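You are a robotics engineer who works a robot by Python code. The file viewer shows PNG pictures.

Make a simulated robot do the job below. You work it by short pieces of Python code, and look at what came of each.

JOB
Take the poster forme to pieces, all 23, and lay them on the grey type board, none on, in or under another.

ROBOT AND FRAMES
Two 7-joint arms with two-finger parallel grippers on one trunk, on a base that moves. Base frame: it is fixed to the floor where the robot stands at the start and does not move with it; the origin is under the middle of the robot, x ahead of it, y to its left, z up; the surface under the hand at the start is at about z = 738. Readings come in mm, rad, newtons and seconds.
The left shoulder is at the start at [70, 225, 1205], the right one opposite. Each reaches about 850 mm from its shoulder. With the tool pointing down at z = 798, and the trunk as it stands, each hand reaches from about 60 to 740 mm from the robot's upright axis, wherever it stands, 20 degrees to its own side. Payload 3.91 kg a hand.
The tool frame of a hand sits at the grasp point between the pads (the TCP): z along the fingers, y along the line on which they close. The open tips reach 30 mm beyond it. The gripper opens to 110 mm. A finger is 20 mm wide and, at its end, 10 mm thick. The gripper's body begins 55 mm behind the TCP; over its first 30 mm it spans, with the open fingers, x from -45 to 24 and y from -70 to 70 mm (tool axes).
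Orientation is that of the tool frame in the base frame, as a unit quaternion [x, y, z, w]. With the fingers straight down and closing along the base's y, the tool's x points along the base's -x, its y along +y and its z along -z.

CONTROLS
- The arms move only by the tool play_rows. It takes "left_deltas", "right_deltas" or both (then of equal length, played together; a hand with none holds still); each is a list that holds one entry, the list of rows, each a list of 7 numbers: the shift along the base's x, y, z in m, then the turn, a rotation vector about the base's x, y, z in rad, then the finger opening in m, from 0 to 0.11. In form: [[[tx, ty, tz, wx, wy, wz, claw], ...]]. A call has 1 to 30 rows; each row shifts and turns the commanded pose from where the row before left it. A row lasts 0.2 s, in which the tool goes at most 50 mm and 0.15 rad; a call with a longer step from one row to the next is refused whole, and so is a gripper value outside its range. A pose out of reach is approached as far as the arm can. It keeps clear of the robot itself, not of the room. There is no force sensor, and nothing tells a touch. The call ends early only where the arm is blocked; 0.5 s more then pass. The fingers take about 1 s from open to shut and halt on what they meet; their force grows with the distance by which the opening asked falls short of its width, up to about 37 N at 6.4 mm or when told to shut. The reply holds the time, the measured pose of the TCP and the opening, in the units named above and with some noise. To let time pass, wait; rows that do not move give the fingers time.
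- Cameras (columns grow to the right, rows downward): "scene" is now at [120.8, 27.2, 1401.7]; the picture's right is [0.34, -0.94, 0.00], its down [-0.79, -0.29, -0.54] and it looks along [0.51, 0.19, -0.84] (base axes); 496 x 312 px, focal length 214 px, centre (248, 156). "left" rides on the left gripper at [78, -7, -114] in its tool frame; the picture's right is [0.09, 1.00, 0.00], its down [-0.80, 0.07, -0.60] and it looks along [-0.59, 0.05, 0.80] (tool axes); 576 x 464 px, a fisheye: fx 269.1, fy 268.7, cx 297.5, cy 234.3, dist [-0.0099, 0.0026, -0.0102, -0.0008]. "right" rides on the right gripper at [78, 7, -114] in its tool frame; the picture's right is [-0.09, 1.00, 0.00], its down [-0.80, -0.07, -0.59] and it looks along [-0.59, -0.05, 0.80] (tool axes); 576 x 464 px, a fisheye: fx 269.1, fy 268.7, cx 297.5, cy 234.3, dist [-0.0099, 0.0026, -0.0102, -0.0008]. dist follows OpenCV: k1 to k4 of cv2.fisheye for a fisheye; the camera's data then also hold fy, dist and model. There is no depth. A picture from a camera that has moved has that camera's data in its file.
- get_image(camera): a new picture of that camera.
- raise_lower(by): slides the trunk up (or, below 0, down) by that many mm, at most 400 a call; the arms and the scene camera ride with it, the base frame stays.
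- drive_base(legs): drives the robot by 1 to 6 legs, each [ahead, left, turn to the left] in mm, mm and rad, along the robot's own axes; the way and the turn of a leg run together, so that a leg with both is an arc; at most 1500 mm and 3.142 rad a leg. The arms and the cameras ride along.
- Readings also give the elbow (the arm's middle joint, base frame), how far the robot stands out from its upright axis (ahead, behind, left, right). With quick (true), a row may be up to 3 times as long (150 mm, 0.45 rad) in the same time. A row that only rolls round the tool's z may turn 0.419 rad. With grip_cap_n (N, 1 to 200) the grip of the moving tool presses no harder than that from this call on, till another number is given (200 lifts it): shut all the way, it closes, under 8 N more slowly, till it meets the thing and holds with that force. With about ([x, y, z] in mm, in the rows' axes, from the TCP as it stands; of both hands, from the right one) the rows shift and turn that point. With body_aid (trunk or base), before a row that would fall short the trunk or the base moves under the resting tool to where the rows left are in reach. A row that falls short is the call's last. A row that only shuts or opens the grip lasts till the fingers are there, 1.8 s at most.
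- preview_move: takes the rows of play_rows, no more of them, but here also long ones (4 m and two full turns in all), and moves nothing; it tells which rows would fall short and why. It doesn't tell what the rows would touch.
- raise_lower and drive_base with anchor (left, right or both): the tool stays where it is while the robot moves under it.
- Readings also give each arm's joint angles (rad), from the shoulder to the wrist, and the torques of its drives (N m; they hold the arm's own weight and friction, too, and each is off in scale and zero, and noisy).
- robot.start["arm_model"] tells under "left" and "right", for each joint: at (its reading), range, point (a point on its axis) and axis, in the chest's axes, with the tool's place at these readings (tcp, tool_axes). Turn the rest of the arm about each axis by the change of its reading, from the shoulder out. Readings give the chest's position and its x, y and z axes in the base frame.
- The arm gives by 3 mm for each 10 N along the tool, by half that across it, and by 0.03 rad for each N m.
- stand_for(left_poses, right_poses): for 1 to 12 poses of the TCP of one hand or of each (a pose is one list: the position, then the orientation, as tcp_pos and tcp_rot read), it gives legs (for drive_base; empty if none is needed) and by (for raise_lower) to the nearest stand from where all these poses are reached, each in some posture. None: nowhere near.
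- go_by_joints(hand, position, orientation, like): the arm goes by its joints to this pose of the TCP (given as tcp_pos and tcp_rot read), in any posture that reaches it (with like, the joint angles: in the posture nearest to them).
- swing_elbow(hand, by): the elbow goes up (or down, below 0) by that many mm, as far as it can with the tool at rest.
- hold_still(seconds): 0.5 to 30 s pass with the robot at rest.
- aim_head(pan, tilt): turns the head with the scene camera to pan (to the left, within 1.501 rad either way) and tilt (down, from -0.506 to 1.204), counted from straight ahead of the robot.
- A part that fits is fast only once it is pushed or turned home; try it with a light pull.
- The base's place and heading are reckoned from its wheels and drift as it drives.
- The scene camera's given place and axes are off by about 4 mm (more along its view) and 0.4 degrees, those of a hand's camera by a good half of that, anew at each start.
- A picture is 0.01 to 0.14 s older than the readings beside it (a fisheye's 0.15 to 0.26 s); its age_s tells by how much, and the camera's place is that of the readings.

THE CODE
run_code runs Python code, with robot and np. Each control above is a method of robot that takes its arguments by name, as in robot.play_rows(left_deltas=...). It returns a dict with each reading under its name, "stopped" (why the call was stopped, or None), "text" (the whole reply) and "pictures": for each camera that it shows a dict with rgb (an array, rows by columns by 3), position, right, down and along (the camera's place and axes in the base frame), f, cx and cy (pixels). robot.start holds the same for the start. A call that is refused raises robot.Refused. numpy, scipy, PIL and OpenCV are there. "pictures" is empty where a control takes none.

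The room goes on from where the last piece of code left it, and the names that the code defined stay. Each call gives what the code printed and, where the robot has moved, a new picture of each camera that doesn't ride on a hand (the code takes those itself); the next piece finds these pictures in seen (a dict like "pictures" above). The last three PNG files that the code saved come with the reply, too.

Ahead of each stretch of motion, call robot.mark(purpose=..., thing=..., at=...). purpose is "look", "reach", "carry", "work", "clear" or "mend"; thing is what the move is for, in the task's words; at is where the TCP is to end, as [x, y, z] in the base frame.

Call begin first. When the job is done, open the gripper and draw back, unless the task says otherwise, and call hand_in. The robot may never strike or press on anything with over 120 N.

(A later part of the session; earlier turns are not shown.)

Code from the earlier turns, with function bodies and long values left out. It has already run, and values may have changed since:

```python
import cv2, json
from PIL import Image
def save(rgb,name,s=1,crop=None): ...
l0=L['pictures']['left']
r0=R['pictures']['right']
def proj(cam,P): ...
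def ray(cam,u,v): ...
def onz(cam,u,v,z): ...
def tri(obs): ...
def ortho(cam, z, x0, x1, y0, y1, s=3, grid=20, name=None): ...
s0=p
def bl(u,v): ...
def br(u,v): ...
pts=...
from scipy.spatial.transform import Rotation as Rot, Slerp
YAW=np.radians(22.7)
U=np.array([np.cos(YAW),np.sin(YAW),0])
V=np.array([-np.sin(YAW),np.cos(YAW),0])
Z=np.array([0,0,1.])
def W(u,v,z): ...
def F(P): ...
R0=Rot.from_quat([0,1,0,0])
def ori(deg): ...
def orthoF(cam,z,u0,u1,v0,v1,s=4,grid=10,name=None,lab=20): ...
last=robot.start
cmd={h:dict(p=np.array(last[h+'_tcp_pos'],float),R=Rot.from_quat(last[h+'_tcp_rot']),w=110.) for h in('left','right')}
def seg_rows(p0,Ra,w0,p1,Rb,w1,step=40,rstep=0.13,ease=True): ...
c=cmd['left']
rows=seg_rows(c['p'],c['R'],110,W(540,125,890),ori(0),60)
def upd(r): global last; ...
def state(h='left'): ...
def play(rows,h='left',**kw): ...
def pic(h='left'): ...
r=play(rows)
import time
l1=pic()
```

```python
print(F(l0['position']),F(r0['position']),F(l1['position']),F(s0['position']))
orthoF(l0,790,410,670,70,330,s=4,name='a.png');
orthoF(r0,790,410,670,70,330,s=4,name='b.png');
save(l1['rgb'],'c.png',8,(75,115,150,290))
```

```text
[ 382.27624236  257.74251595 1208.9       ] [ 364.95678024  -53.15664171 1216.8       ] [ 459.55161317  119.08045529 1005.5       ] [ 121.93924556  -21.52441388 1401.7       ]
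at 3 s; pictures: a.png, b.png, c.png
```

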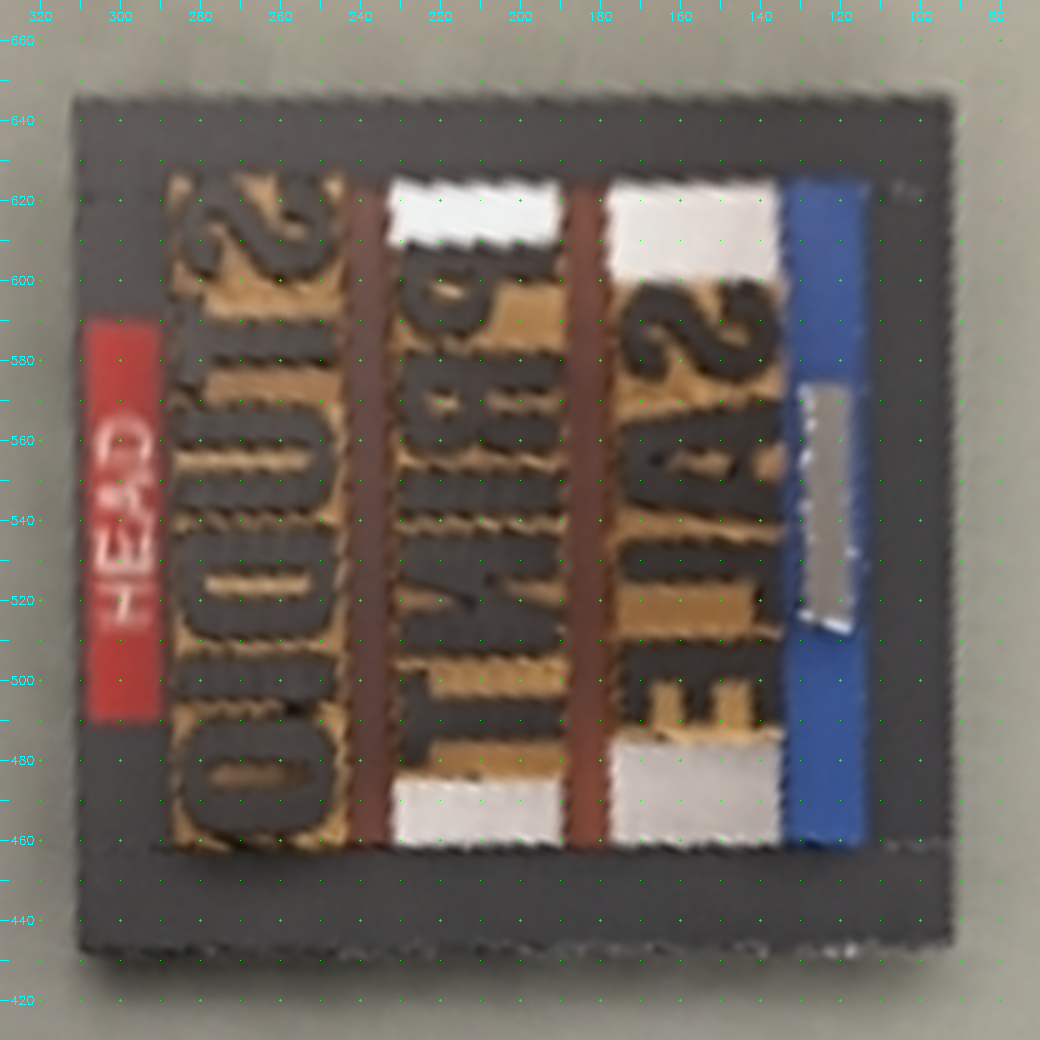

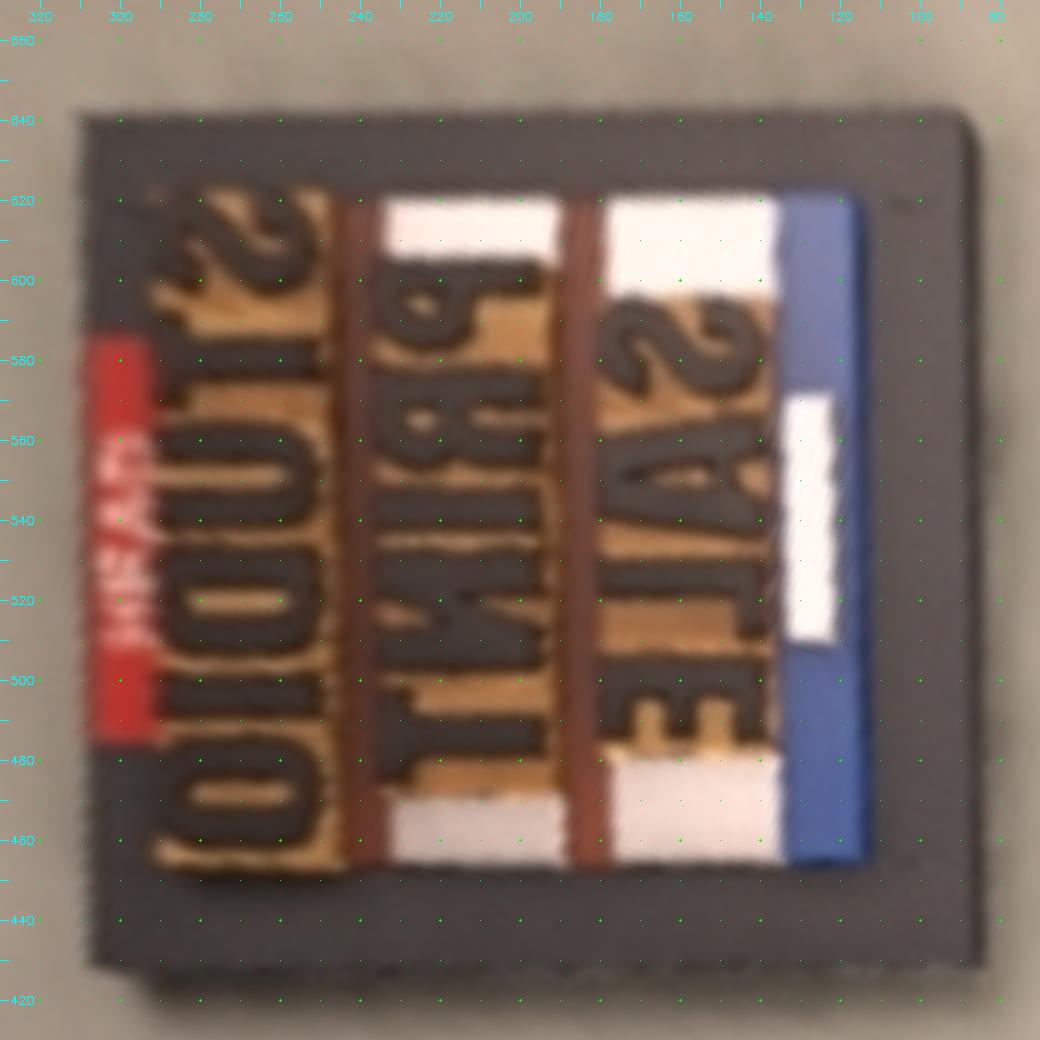

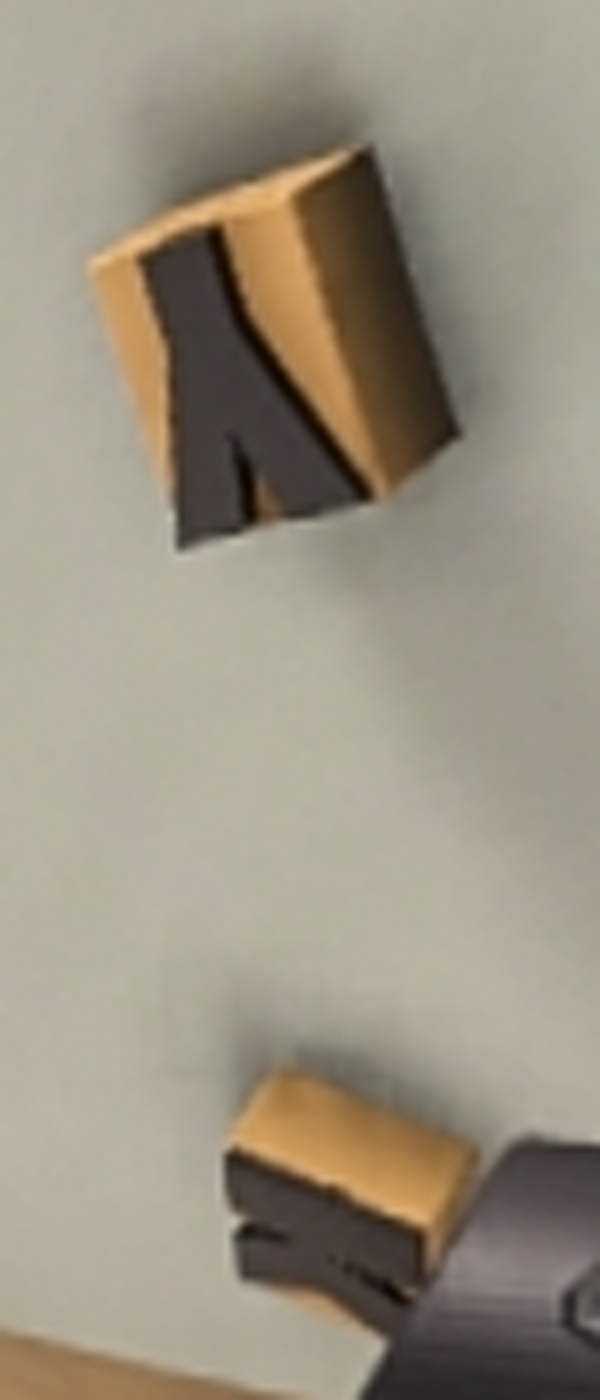

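```python
def o2(cam,px,py,z=790,u1=670,v1=330,s=4):
    uv=proj(cam,W(u1-(py+.5)/s,v1-(px+.5)/s,z)); return (cam,uv[0],uv[1])
def T(obs,name=''):
    P,e=tri(obs); print(name,F(P).round(1),[tuple(x) for x in np.array(e).tolist()]); return P
for k,a,b in [('ch1',(67,99),(73,96)),('ch2',(949,98),(953,95)),('ch3',(953,947),(953,950)),('ch4',(72,953),(79,951)),
 ('red1',(78,324),(85,320)),('red2',(81,726),(87,723)),('blue',(853,180),(868,181)),('blue2',(855,851),(865,847)),('q',(598,186),(609,182)),('q2',(602,851),(611,847)),('q3',(380,851),(393,846)),('pl',(834,383),(851,383)),('pl2',(786,383),(800,383)),('O',(142,855),(174,851))]:
    T([o2(l1,*a),o2(l0,*b)],k)
save(r0['rgb'],'a.png',12,(305,130,370,255))
save(l1['rgb'],'b.png',8,(440,30,576,150))
save(l0['rgb'],'c.png',8,(300,20,420,140))
```

```text
ch1 [644.1 311.5 791.9] [(-0.1, 0.4), (0.0, -0.3)]
ch2 [644.9  92.5 791.1] [(-0.3, 0.3), (0.1, -0.3)]
ch3 [432.7  91.2 788.4] [(-0.2, -0.2), (0.2, 0.0)]
ch4 [431.9 309.9 792.2] [(-0.0, -0.0), (0.0, 0.0)]
red1 [588.1 308.4 792.4] [(-0.1, 0.5), (-0.0, -0.3)]
red2 [488.3 307.9 792.1] [(-0.0, 0.2), (-0.1, -0.2)]
blue [618.6 116.4 799.1] [(-0.3, 0.6), (0.1, -0.4)]
blue2 [457.  116.1 796.8] [(-0.1, -0.2), (0.1, 0.0)]
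q [620.7 178.9 794.7] [(-0.3, 0.7), (0.0, -0.5)]
q2 [457.2 178.1 794.7] [(-0.0, 0.0), (0.0, -0.0)]
q3 [457.3 232.  795.4] [(-0.0, 0.1), (-0.0, -0.1)]
pl [568.4 121.2 801.6] [(-0.1, 0.4), (-0.0, -0.2)]
pl2 [569.7 132.7 799. ] [(-0.1, 0.3), (-0.0, -0.2)]
O [455.8 285.8 800.2] [(-0.1, -0.6), (0.2, 0.3)]
at 3 s; pictures: a.png, b.png, c.png
```

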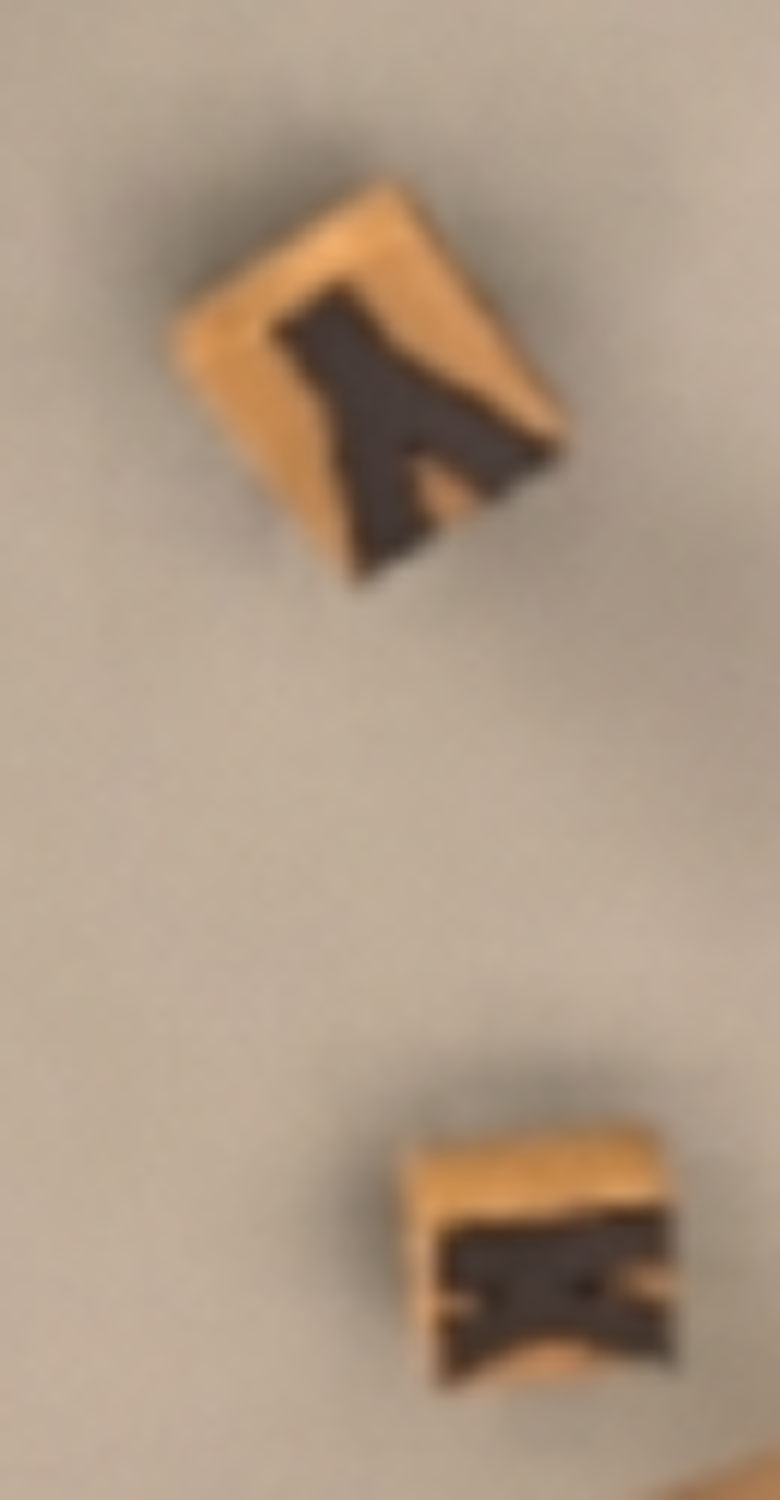

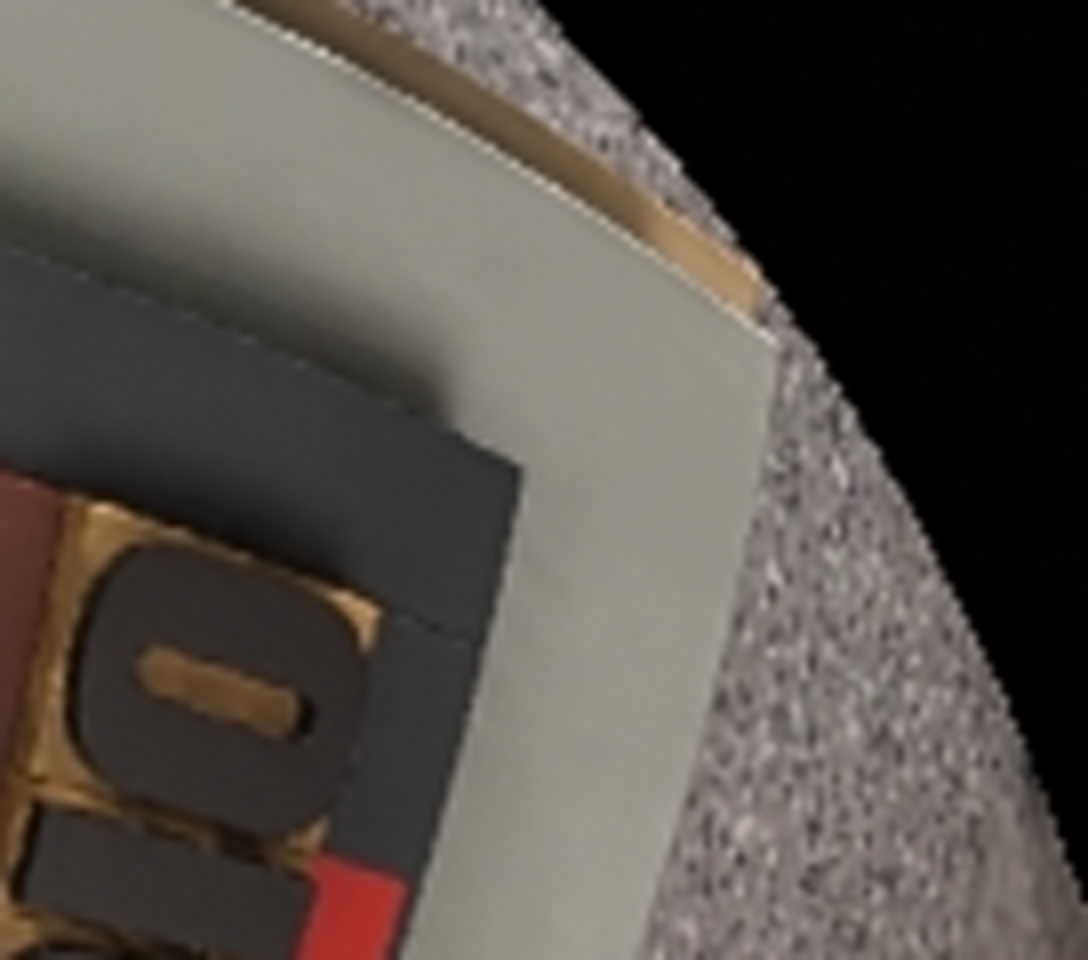

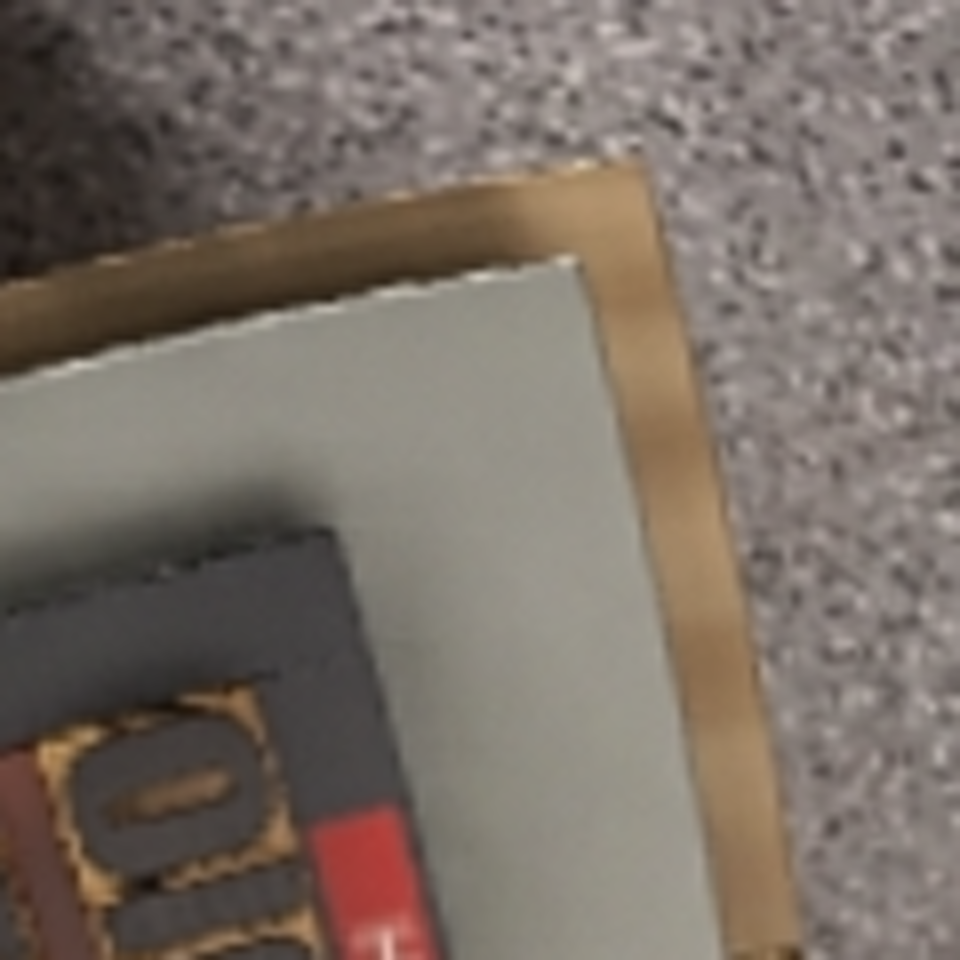

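```python
def cr(cam,px,py,s,x0,y0): return (cam,(px+.5)/s-.5+x0,(py+.5)/s-.5+y0)
T([cr(l1,777,345,8,440,30),cr(l0,578,260,8,300,20)],'board corner')
T([cr(l1,777,345,8,440,30),cr(l0,578,260,8,300,20),cr(s0,349,598,3,0,0)],'board corner3')
T([cr(l0,646,163,8,300,20),cr(s0,332,634,3,0,0)],'table corner')
T([cr(l1,178,550,8,75,115),cr(r0,355,588,12,305,130)],'Y tip1')
T([cr(l1,140,260,8,75,115),cr(r0,268,328,12,305,130)],'Y foot1')
T([cr(l1,372,148,8,75,115),cr(r0,395,175,12,305,130)],'Y bottom')
T([cr(l1,475,1150,8,75,115),cr(r0,660,1120,12,305,130)],'X bottom')
T([cr(l1,283,1068,8,75,115),cr(r0,403,1150,12,305,130)],'X bottom2')
T([cr(l1,226,1150,8,75,115),cr(r0,437,1228,12,305,130)],'X top')
for z in (770,775,780,790,795,798):
    print(z,[F(onz(*cr(l1,a,b,8,75,115),z)).round(1) for a,b in [(372,148),(462,435),(295,198),(385,497)]])
```

```text
board corner [390.1 374.1 775.2] [(0.1, 0.4), (-0.2, -0.3)]
board corner3 [389.9 374.2 774.4] [(-0.3, 0.2), (-0.3, -0.4), (-0.2, -0.1)]
table corner [370.8 410.3 724.4] [(0.5, -0.6), (0.5, -0.2)]
Y tip1 [567.4 -87.4 789.5] [(0.0, -0.9), (0.2, 0.4)]
Y foot1 [525.2 -81.9 789.7] [(0.1, -1.2), (0.3, 0.7)]
Y bottom [520.  -56.7 766.7] [(0.2, -1.1), (0.2, 0.6)]
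X bottom [688.6 -81.  772.1] [(-0.1, -0.4), (0.2, 0.2)]
X bottom2 [ 678.6 -123.4  767.1] [(-0.2, -1.0), (0.4, 0.5)]
X top [ 677.4 -120.7  791.5] [(-0.0, -0.3), (0.1, 0.1)]
770 [array([520.4, -54.6, 770. ]), array([561.3, -47.4, 770. ]), array([526.1, -69.2, 770. ]), array([570.4, -63. , 770. ])]
775 [array([519.1, -50.9, 775. ]), array([559.2, -43.8, 775. ]), array([524.7, -65.2, 775. ]), array([568. , -59.2, 775. ])]
780 [array([517.8, -47.3, 780. ]), array([557. , -40.3, 780. ]), array([523.3, -61.2, 780. ]), array([565.7, -55.3, 780. ])]
790 [array([515.2, -39.9, 790. ]), array([552.7, -33.2, 790. ]), array([520.5, -53.2, 790. ]), array([561. , -47.6, 790. ])]
795 [array([513.9, -36.2, 795. ]), array([550.5, -29.7, 795. ]), array([519.1, -49.2, 795. ]), array([558.6, -43.7, 795. ])]
798 [array([513.1, -34. , 798. ]), array([549.2, -27.6, 798. ]), array([518.2, -46.8, 798. ]), array([557.2, -41.4, 798. ])]
at 3 s; pictures: none, as the robot has not moved
```

```python
import matplotlib; matplotlib.use('Agg'); import matplotlib.pyplot as plt
from scipy.ndimage import map_coordinates, gaussian_filter1d
def prof(cam,z,axis,a0,a1,b0,b1,step=0.1):
    a=np.arange(a0,a1,step); b=np.arange(b0,b1,0.5)
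    A,B=np.meshgrid(a,b,indexing='ij')
    uu,vv=(B,A) if axis=='v' else (A,B)
    uv=proj(cam,uu[...,None]*U+vv[...,None]*V+z*Z)
    out=np.stack([map_coordinates(cam['rgb'][...,k].astype(float),[uv[...,1],uv[...,0]],order=1).mean(1) for k in range(3)],-1)
    return a,out
fig,ax=plt.subplots(4,1,figsize=(16,13))
for i,(b0,b1,t) in enumerate([(461,471,'near spacers'),(525,531,'L stem/plate'),(495,502,'E / I / T'),(612,618,'far spacers')]):
    for cam,n,ls in((l1,'l1','-'),(l0,'l0','--'),(r0,'r0',':')):
        a,o=prof(cam,790,'v',80,200,b0,b1)
        ax[i].plot(a,o[:,0],'r'+ls,label=n); ax[i].plot(a,o[:,2],'b'+ls)
    ax[i].set_title(t); ax[i].set_xticks(range(80,201,4)); ax[i].grid(); ax[i].legend()
plt.tight_layout(); plt.savefig('a.png',dpi=90); plt.close()
save(l1['rgb'],'b.png',7,(250,50,400,260))
```

```text
Traceback (most recent call last):
  File "code9", line 2, in <module>
    import matplotlib; matplotlib.use('Agg'); import matplotlib.pyplot as plt
    ^^^^^^^^^^^^^^^^^
ModuleNotFoundError: No module named 'matplotlib'
at 3 s; pictures: none, as the robot has not moved
```

```python
from scipy.ndimage import map_coordinates, gaussian_filter1d
from scipy.signal import find_peaks
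def prof(cam,z,axis,a0,a1,b0,b1,step=0.1):
    a=np.arange(a0,a1,step); b=np.arange(b0,b1,0.5)
    A,B=np.meshgrid(a,b,indexing='ij')
    uu,vv=(B,A) if axis=='v' else (A,B)
    uv=proj(cam,uu[...,None]*U+vv[...,None]*V+z*Z)
    out=np.stack([map_coordinates(cam['rgb'][...,k].astype(float),[uv[...,1],uv[...,0]],order=1).mean(1) for k in range(3)],-1)
    return a,out
def edges(cam,z,axis,a0,a1,b0,b1,th=6,sig=5):
    a,o=prof(cam,z,axis,a0,a1,b0,b1)
    g=np.linalg.norm(gaussian_filter1d(o,sig,axis=0,order=1),axis=1)*10
    pk,_=find_peaks(g,height=th,prominence=th/2)
    return [(round(float(a[i]),1),int(g[i])) for i in pk]
for (b0,b1,t) in [(461,471,'near spacers'),(526,531,'L stem/plate'),(612,618,'far spacers'),(436,452,'chase')]:
    print(t)
    for cam,n in((l1,'l1'),(l0,'l0'),(r0,'r0')):
        print(' ',n,edges(cam,790,'v',78,320,b0,b1))
for (b0,b1,t) in [(124,130,'quoin'),(156,162,'line3'),(183,188,'reglet'),(97,110,'chase')]:
    print(t)
    for cam,n in((l1,'l1'),(l0,'l0'),(r0,'r0')):
        print(' ',n,edges(cam,790,'u',420,655,b0,b1))
save(l1['rgb'],'b.png',7,(250,50,400,260))
```

```text
near spacers
  l1 [(88.1, 9), (91.8, 46), (116.8, 47), (137.8, 42), (142.3, 12), (149.0, 13), (179.5, 103), (190.8, 16), (192.7, 120), (234.9, 86), (246.1, 9), (247.9, 24), (252.4, 29), (292.0, 9), (312.6, 56)]
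  l0 [(91.6, 35), (113.9, 20), (135.2, 61), (173.3, 6), (177.3, 70), (189.5, 66), (231.5, 76), (243.5, 34), (247.9, 17), (282.9, 13), (286.5, 24), (311.0, 27)]
  r0 [(83.7, 24), (87.9, 10), (115.1, 22), (135.1, 55), (176.8, 45), (189.0, 46), (231.9, 29), (245.2, 15), (250.0, 22), (308.4, 21)]
L stem/plate
  l1 [(92.0, 39), (116.5, 35), (121.7, 113), (133.2, 123), (136.5, 29), (137.8, 27), (139.0, 21), (180.2, 11), (181.8, 16), (191.4, 29), (193.3, 10), (195.2, 33), (196.9, 39), (239.4, 10), (246.8, 17), (249.9, 20), (252.1, 47), (254.2, 37), (295.9, 71), (299.7, 26), (302.1, 28), (305.0, 28), (307.9, 75), (312.9, 50)]
  l0 [(91.9, 41), (112.7, 15), (116.4, 18), (128.9, 32), (134.4, 13), (175.1, 11), (187.2, 8), (190.6, 16), (230.1, 6), (234.7, 6), (243.3, 21), (245.5, 29), (254.2, 7), (260.9, 7), (291.9, 42), (295.4, 8), (297.3, 12), (300.4, 6), (303.5, 8), (306.0, 50), (311.5, 19)]
  r0 [(83.8, 28), (88.4, 13), (115.7, 17), (121.8, 66), (133.4, 65), (190.6, 9), (194.2, 14), (245.4, 9), (249.5, 12), (292.9, 29), (299.0, 8), (305.0, 26), (310.5, 13)]
far spacers
  l1 [(78.8, 80), (86.3, 7), (91.7, 41), (117.8, 28), (135.7, 19), (138.0, 98), (180.3, 117), (182.6, 13), (186.8, 17), (191.1, 16), (193.5, 14), (195.4, 8), (206.4, 16), (235.9, 19), (247.1, 19), (249.7, 19), (252.3, 47), (254.8, 28), (261.8, 18), (268.7, 21), (271.7, 8), (284.9, 20), (288.6, 20), (313.3, 47)]
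  l0 [(91.5, 41), (114.8, 15), (135.3, 52), (178.0, 70), (189.8, 75), (232.2, 86), (236.2, 6), (246.9, 11), (259.7, 19), (263.8, 17), (273.3, 9), (311.5, 30)]
  r0 [(84.6, 27), (89.8, 14), (112.6, 10), (117.0, 28), (135.6, 41), (178.1, 56), (190.6, 57), (232.8, 46), (243.4, 7), (247.7, 14), (252.1, 17), (266.2, 17), (272.1, 14), (309.7, 21)]
chase
  l1 [(88.4, 10), (91.8, 50), (312.6, 62)]
  l0 [(91.7, 36), (311.0, 32)]
  r0 [(83.3, 24), (87.6, 10), (308.1, 24)]
quoin
  l1 [(423.2, 7), (432.9, 18), (457.1, 70), (511.8, 115), (516.3, 9), (574.2, 102), (624.5, 28), (645.3, 40)]
  l0 [(425.8, 7), (433.0, 14), (459.8, 42), (514.5, 44), (517.3, 26), (521.1, 6), (534.3, 8), (541.5, 8), (544.9, 15), (554.0, 14), (557.2, 22), (561.9, 14), (565.0, 14), (567.5, 12), (574.0, 31), (624.5, 16), (645.8, 26)]
  r0 [(421.1, 6), (455.5, 27), (509.9, 63), (571.2, 49), (621.1, 18), (643.2, 18)]
line3
  l1 [(422.0, 14), (433.0, 12), (455.1, 12), (457.2, 134), (461.1, 11), (479.5, 21), (481.4, 11), (482.9, 96), (486.8, 44), (509.1, 47), (518.4, 12), (522.3, 43), (524.0, 30), (533.3, 14), (539.0, 41), (540.9, 40), (552.1, 30), (554.4, 21), (557.1, 51), (568.6, 35), (570.5, 17), (571.9, 12), (574.5, 27), (594.1, 16), (600.1, 71), (623.5, 94), (645.8, 27)]
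  l0 [(421.2, 7), (433.3, 9), (455.1, 6), (458.4, 79), (483.7, 13), (487.8, 39), (498.2, 8), (510.6, 48), (523.4, 34), (536.2, 35), (540.9, 39), (552.8, 24), (556.7, 23), (567.8, 39), (576.8, 10), (579.6, 15), (582.2, 16), (599.2, 51), (623.6, 70), (645.5, 25)]
  r0 [(421.3, 6), (454.8, 55), (480.2, 41), (484.9, 36), (506.8, 34), (510.9, 7), (519.9, 25), (531.0, 32), (536.4, 32), (548.6, 19), (552.3, 24), (556.2, 7), (565.0, 24), (570.9, 19), (587.7, 14), (596.3, 38), (620.5, 57), (643.0, 18)]
reglet
  l1 [(423.1, 14), (457.1, 57), (562.8, 24), (581.1, 13), (585.1, 11), (589.5, 12), (592.1, 10), (595.4, 12), (598.8, 7), (603.0, 6), (607.5, 15), (611.1, 9), (622.6, 24), (646.1, 38)]
  l0 [(421.0, 8), (434.4, 11), (458.7, 20), (622.3, 10), (645.5, 24)]
  r0 [(421.1, 6), (453.9, 13), (618.8, 9), (642.5, 20)]
chase
  l1 [(421.6, 8), (432.9, 34), (457.1, 13), (458.3, 12), (645.7, 51)]
  l0 [(433.1, 21), (457.5, 8), (460.0, 10), (646.0, 35)]
  r0 [(421.3, 7), (427.7, 6), (643.3, 16)]
at 3 s; pictures: b.png
```

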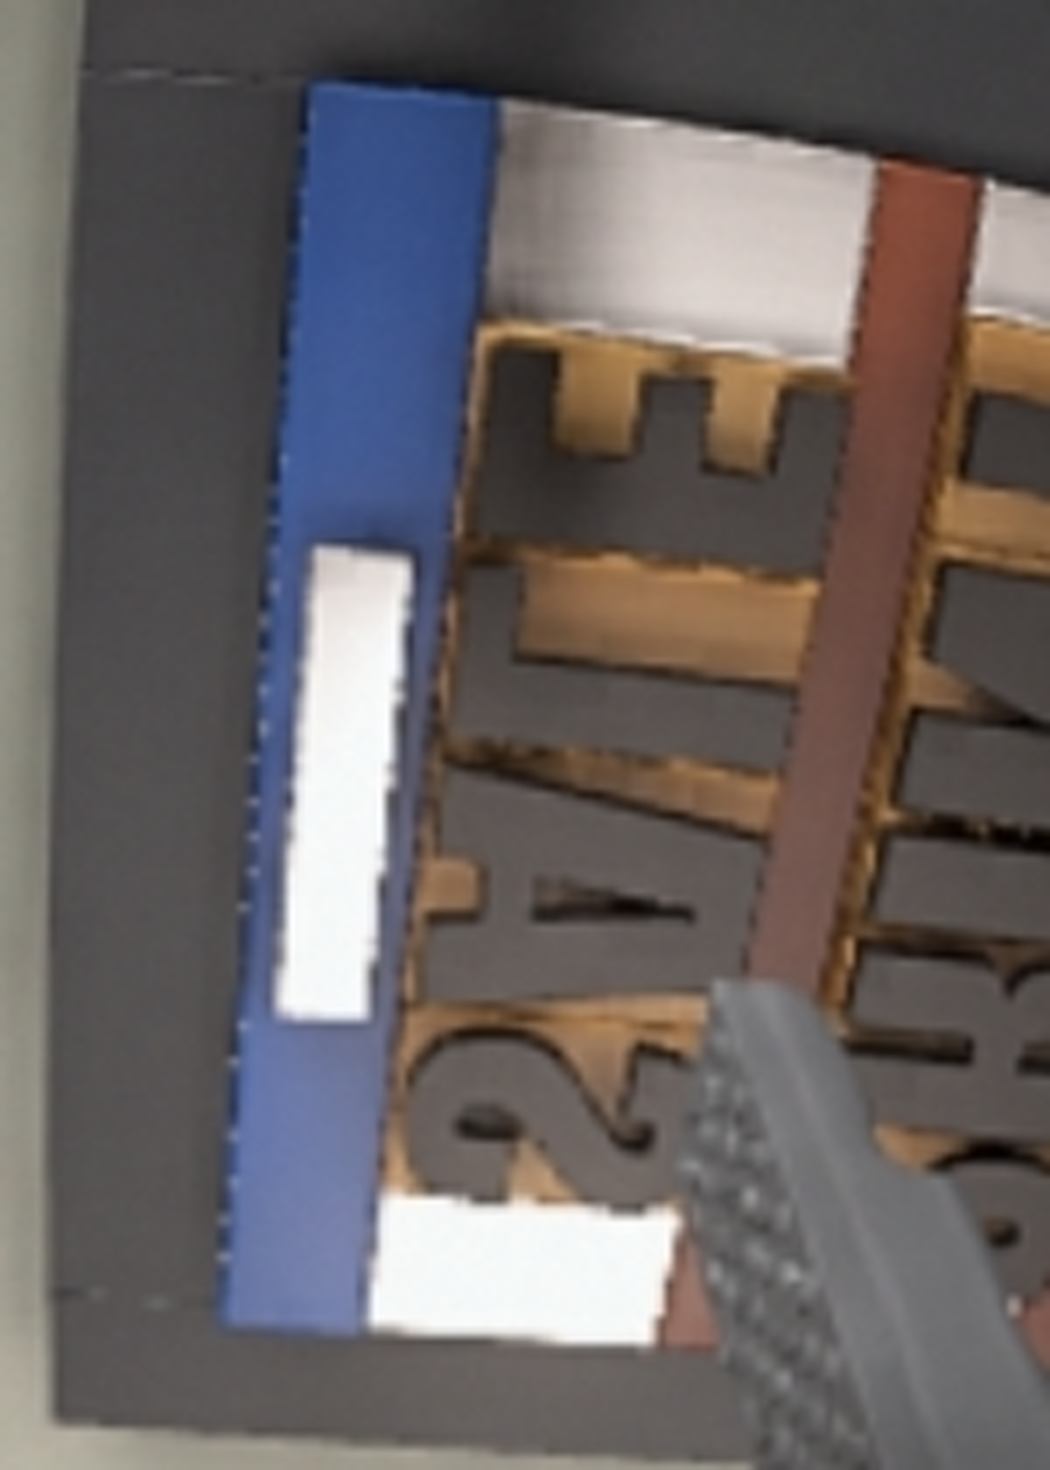

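```python
def rebase(h='left'):
    cmd[h]['p']=np.array(last[h+'_tcp_pos'],float)
rebase()
c=cmd['left']
tgt=W(537.3,124,860)
robot.mark(purpose='reach',thing='quoin (blue bar) of the forme',at=list(W(537.3,124,831)))
rows=seg_rows(c['p'],c['R'],c['w'],tgt,ori(-90),74,rstep=0.145)
print(len(rows))
r=play(rows); print(state())
time.sleep(0.4)
l2=pic()
print(F(l2['position']))
save(l2['rgb'],'a.png',2)
orthoF(l2,800,420,660,80,320,s=4.5,name='b.png');
```

```text
15
left uvz [540.  123.5 859.4] rot [ -0.2  -0.3 -90. ] w 73.4 t 7.0 q [-0.92  2.4   0.33  1.87 -0.72  0.24  1.34]
[533.85171429 201.59969531 973.4       ]
at 7 s; pictures: scene, a.png, b.png
```

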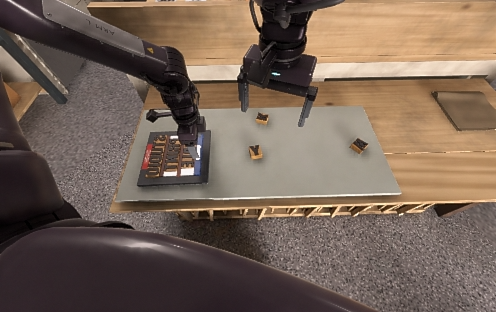

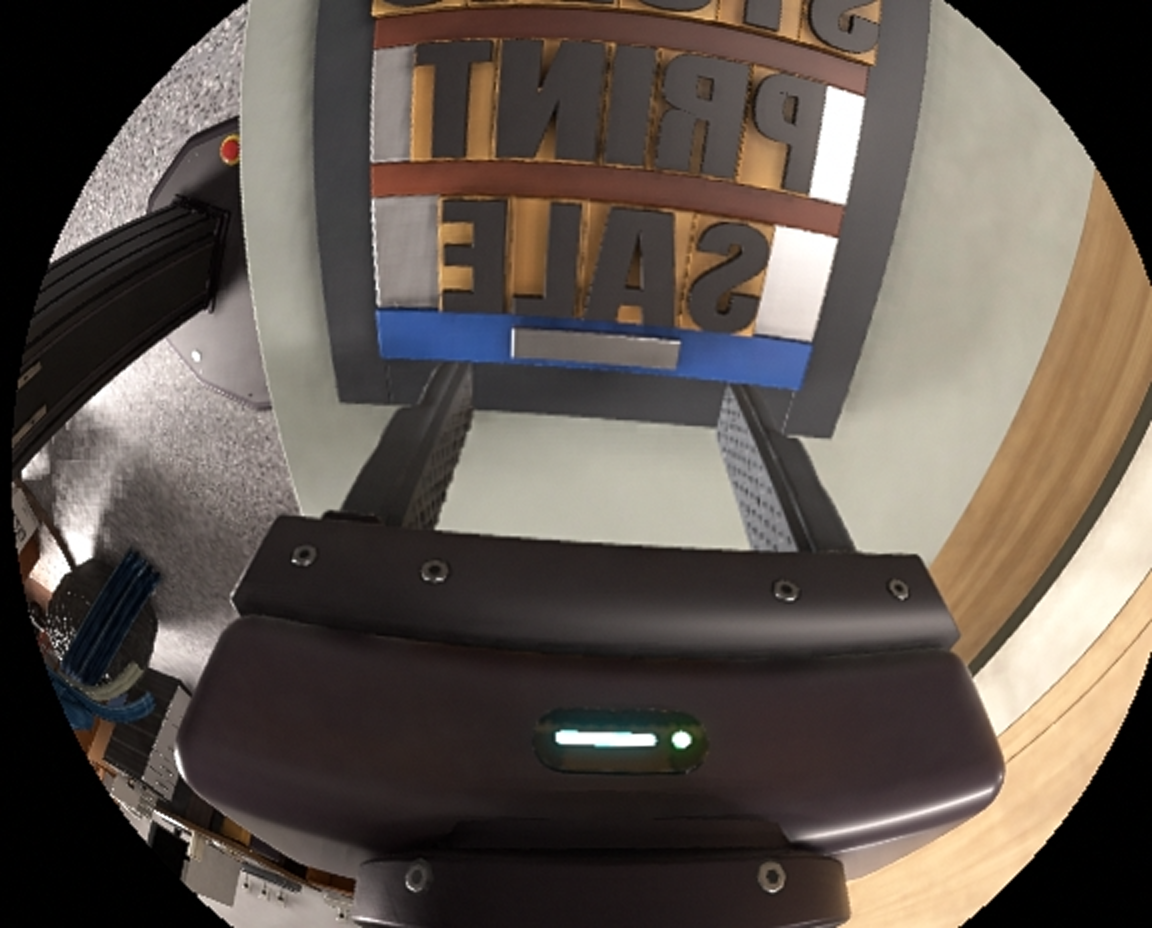

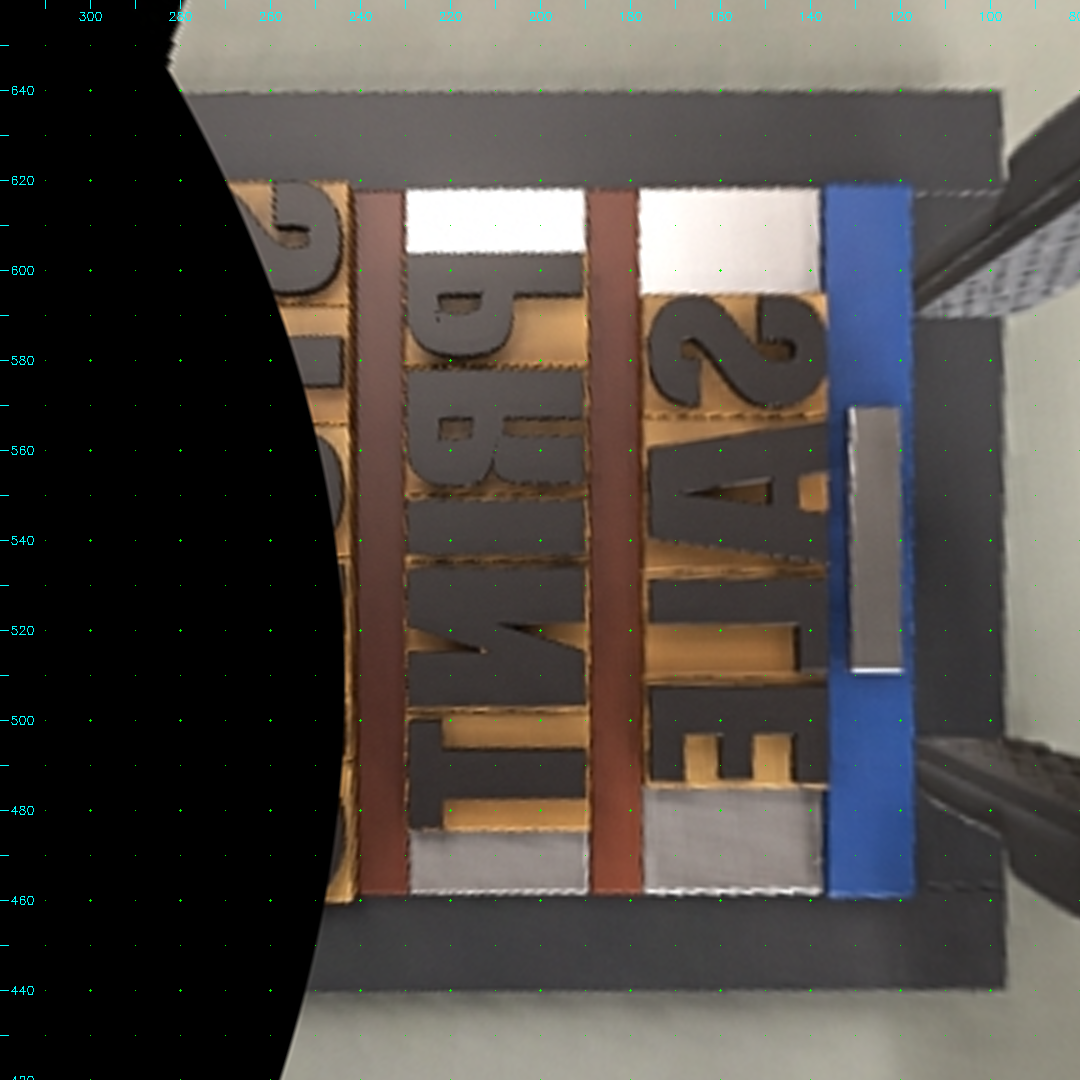

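```python
for (b0,b1,t) in [(464,473,'near spacers'),(524,529,'L stem/plate'),(607,615,'far spacers'),(444,456,'chase'),(623,635,'chase far')]:
    print(t,edges(l2,800,'v',90,243,b0,b1))
for (b0,b1,t) in [(122,129,'quoin'),(172,175,'line3'),(140,143,'line3 foot'),(181,186,'reglet'),(192,196,'line2'),(224,228,'line2 top')]:
    print(t,edges(l2,800,'u',430,650,b0,b1))
def gam(rgb,g=0.6): return (255*(rgb/255.)**g).astype(np.uint8)
save(gam(l1['rgb']),'a.png',7,(180,170,400,280))
save(gam(l2['rgb']),'b.png',7,(185,150,405,260))
r2=pic('right'); save(r2['rgb'],'c.png',7,(385,60,576,260))
```

```text
near spacers [(95.2, 19), (97.2, 25), (116.9, 40), (135.6, 55), (137.4, 64), (140.7, 22), (174.1, 11), (176.7, 76), (187.7, 24), (189.2, 117), (190.6, 20), (228.7, 78), (239.5, 16), (241.1, 54)]
L stem/plate [(96.6, 87), (117.2, 37), (119.7, 26), (131.0, 62), (135.8, 15), (175.9, 58), (177.3, 47), (187.6, 10), (188.9, 55), (190.1, 59), (229.2, 11), (240.1, 25), (241.8, 54)]
far spacers [(91.5, 9), (99.0, 7), (117.5, 40), (136.3, 48), (138.0, 137), (141.6, 11), (177.9, 172), (179.7, 11), (188.3, 18), (190.0, 168), (229.6, 179), (231.2, 31), (240.7, 59), (242.3, 60)]
chase [(96.3, 66)]
chase far [(95.0, 25), (97.2, 86)]
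quoin [(435.3, 9), (440.0, 49), (460.4, 64), (462.0, 20), (508.6, 13), (510.3, 149), (511.7, 127), (569.3, 48), (618.7, 40), (639.8, 56), (644.9, 6)]
line3 [(433.6, 11), (439.7, 42), (459.0, 7), (461.2, 163), (462.7, 64), (481.8, 27), (484.6, 41), (486.3, 94), (507.8, 57), (509.5, 30), (512.9, 10), (517.4, 10), (521.3, 51), (531.4, 67), (534.2, 35), (536.3, 17), (539.9, 23), (561.2, 83), (566.3, 36), (567.7, 18), (569.0, 19), (571.9, 36), (575.1, 9), (591.9, 45), (594.8, 126), (617.9, 163), (639.7, 59)]
line3 foot [(435.8, 12), (439.8, 54), (459.2, 8), (461.2, 138), (462.9, 65), (481.4, 23), (484.7, 34), (486.0, 90), (507.0, 13), (508.7, 26), (511.4, 24), (520.8, 8), (533.0, 18), (534.2, 13), (546.7, 50), (550.3, 7), (554.3, 35), (565.5, 34), (567.8, 26), (571.1, 27), (593.1, 72), (594.9, 53), (618.0, 135), (639.8, 64)]
reglet [(436.0, 14), (439.6, 50), (461.3, 55), (617.2, 30), (639.8, 51), (645.0, 7)]
line2 [(435.7, 13), (439.7, 47), (459.2, 6), (461.2, 133), (462.8, 44), (473.0, 22), (475.2, 54), (476.6, 31), (478.9, 13), (482.4, 74), (494.0, 78), (500.6, 22), (501.8, 32), (503.1, 88), (516.7, 37), (518.3, 10), (521.5, 27), (533.7, 24), (536.6, 18), (548.9, 13), (552.9, 16), (563.4, 12), (566.3, 27), (567.7, 26), (578.8, 66), (583.0, 10), (593.6, 88), (595.2, 41), (604.0, 172), (617.9, 163), (639.8, 52), (644.2, 6)]
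line2 top [(436.0, 16), (439.6, 41), (459.3, 7), (461.3, 118), (462.7, 20), (473.1, 31), (475.9, 50), (499.1, 14), (500.2, 28), (501.9, 22), (503.1, 31), (515.4, 32), (516.8, 11), (519.6, 17), (533.7, 10), (535.5, 19), (536.7, 20), (548.7, 16), (549.6, 15), (550.7, 14), (554.0, 9), (577.6, 25), (579.2, 30), (581.5, 17), (603.8, 163), (617.8, 159), (639.7, 54)]
at 7 s; pictures: a.png, b.png, c.png
```

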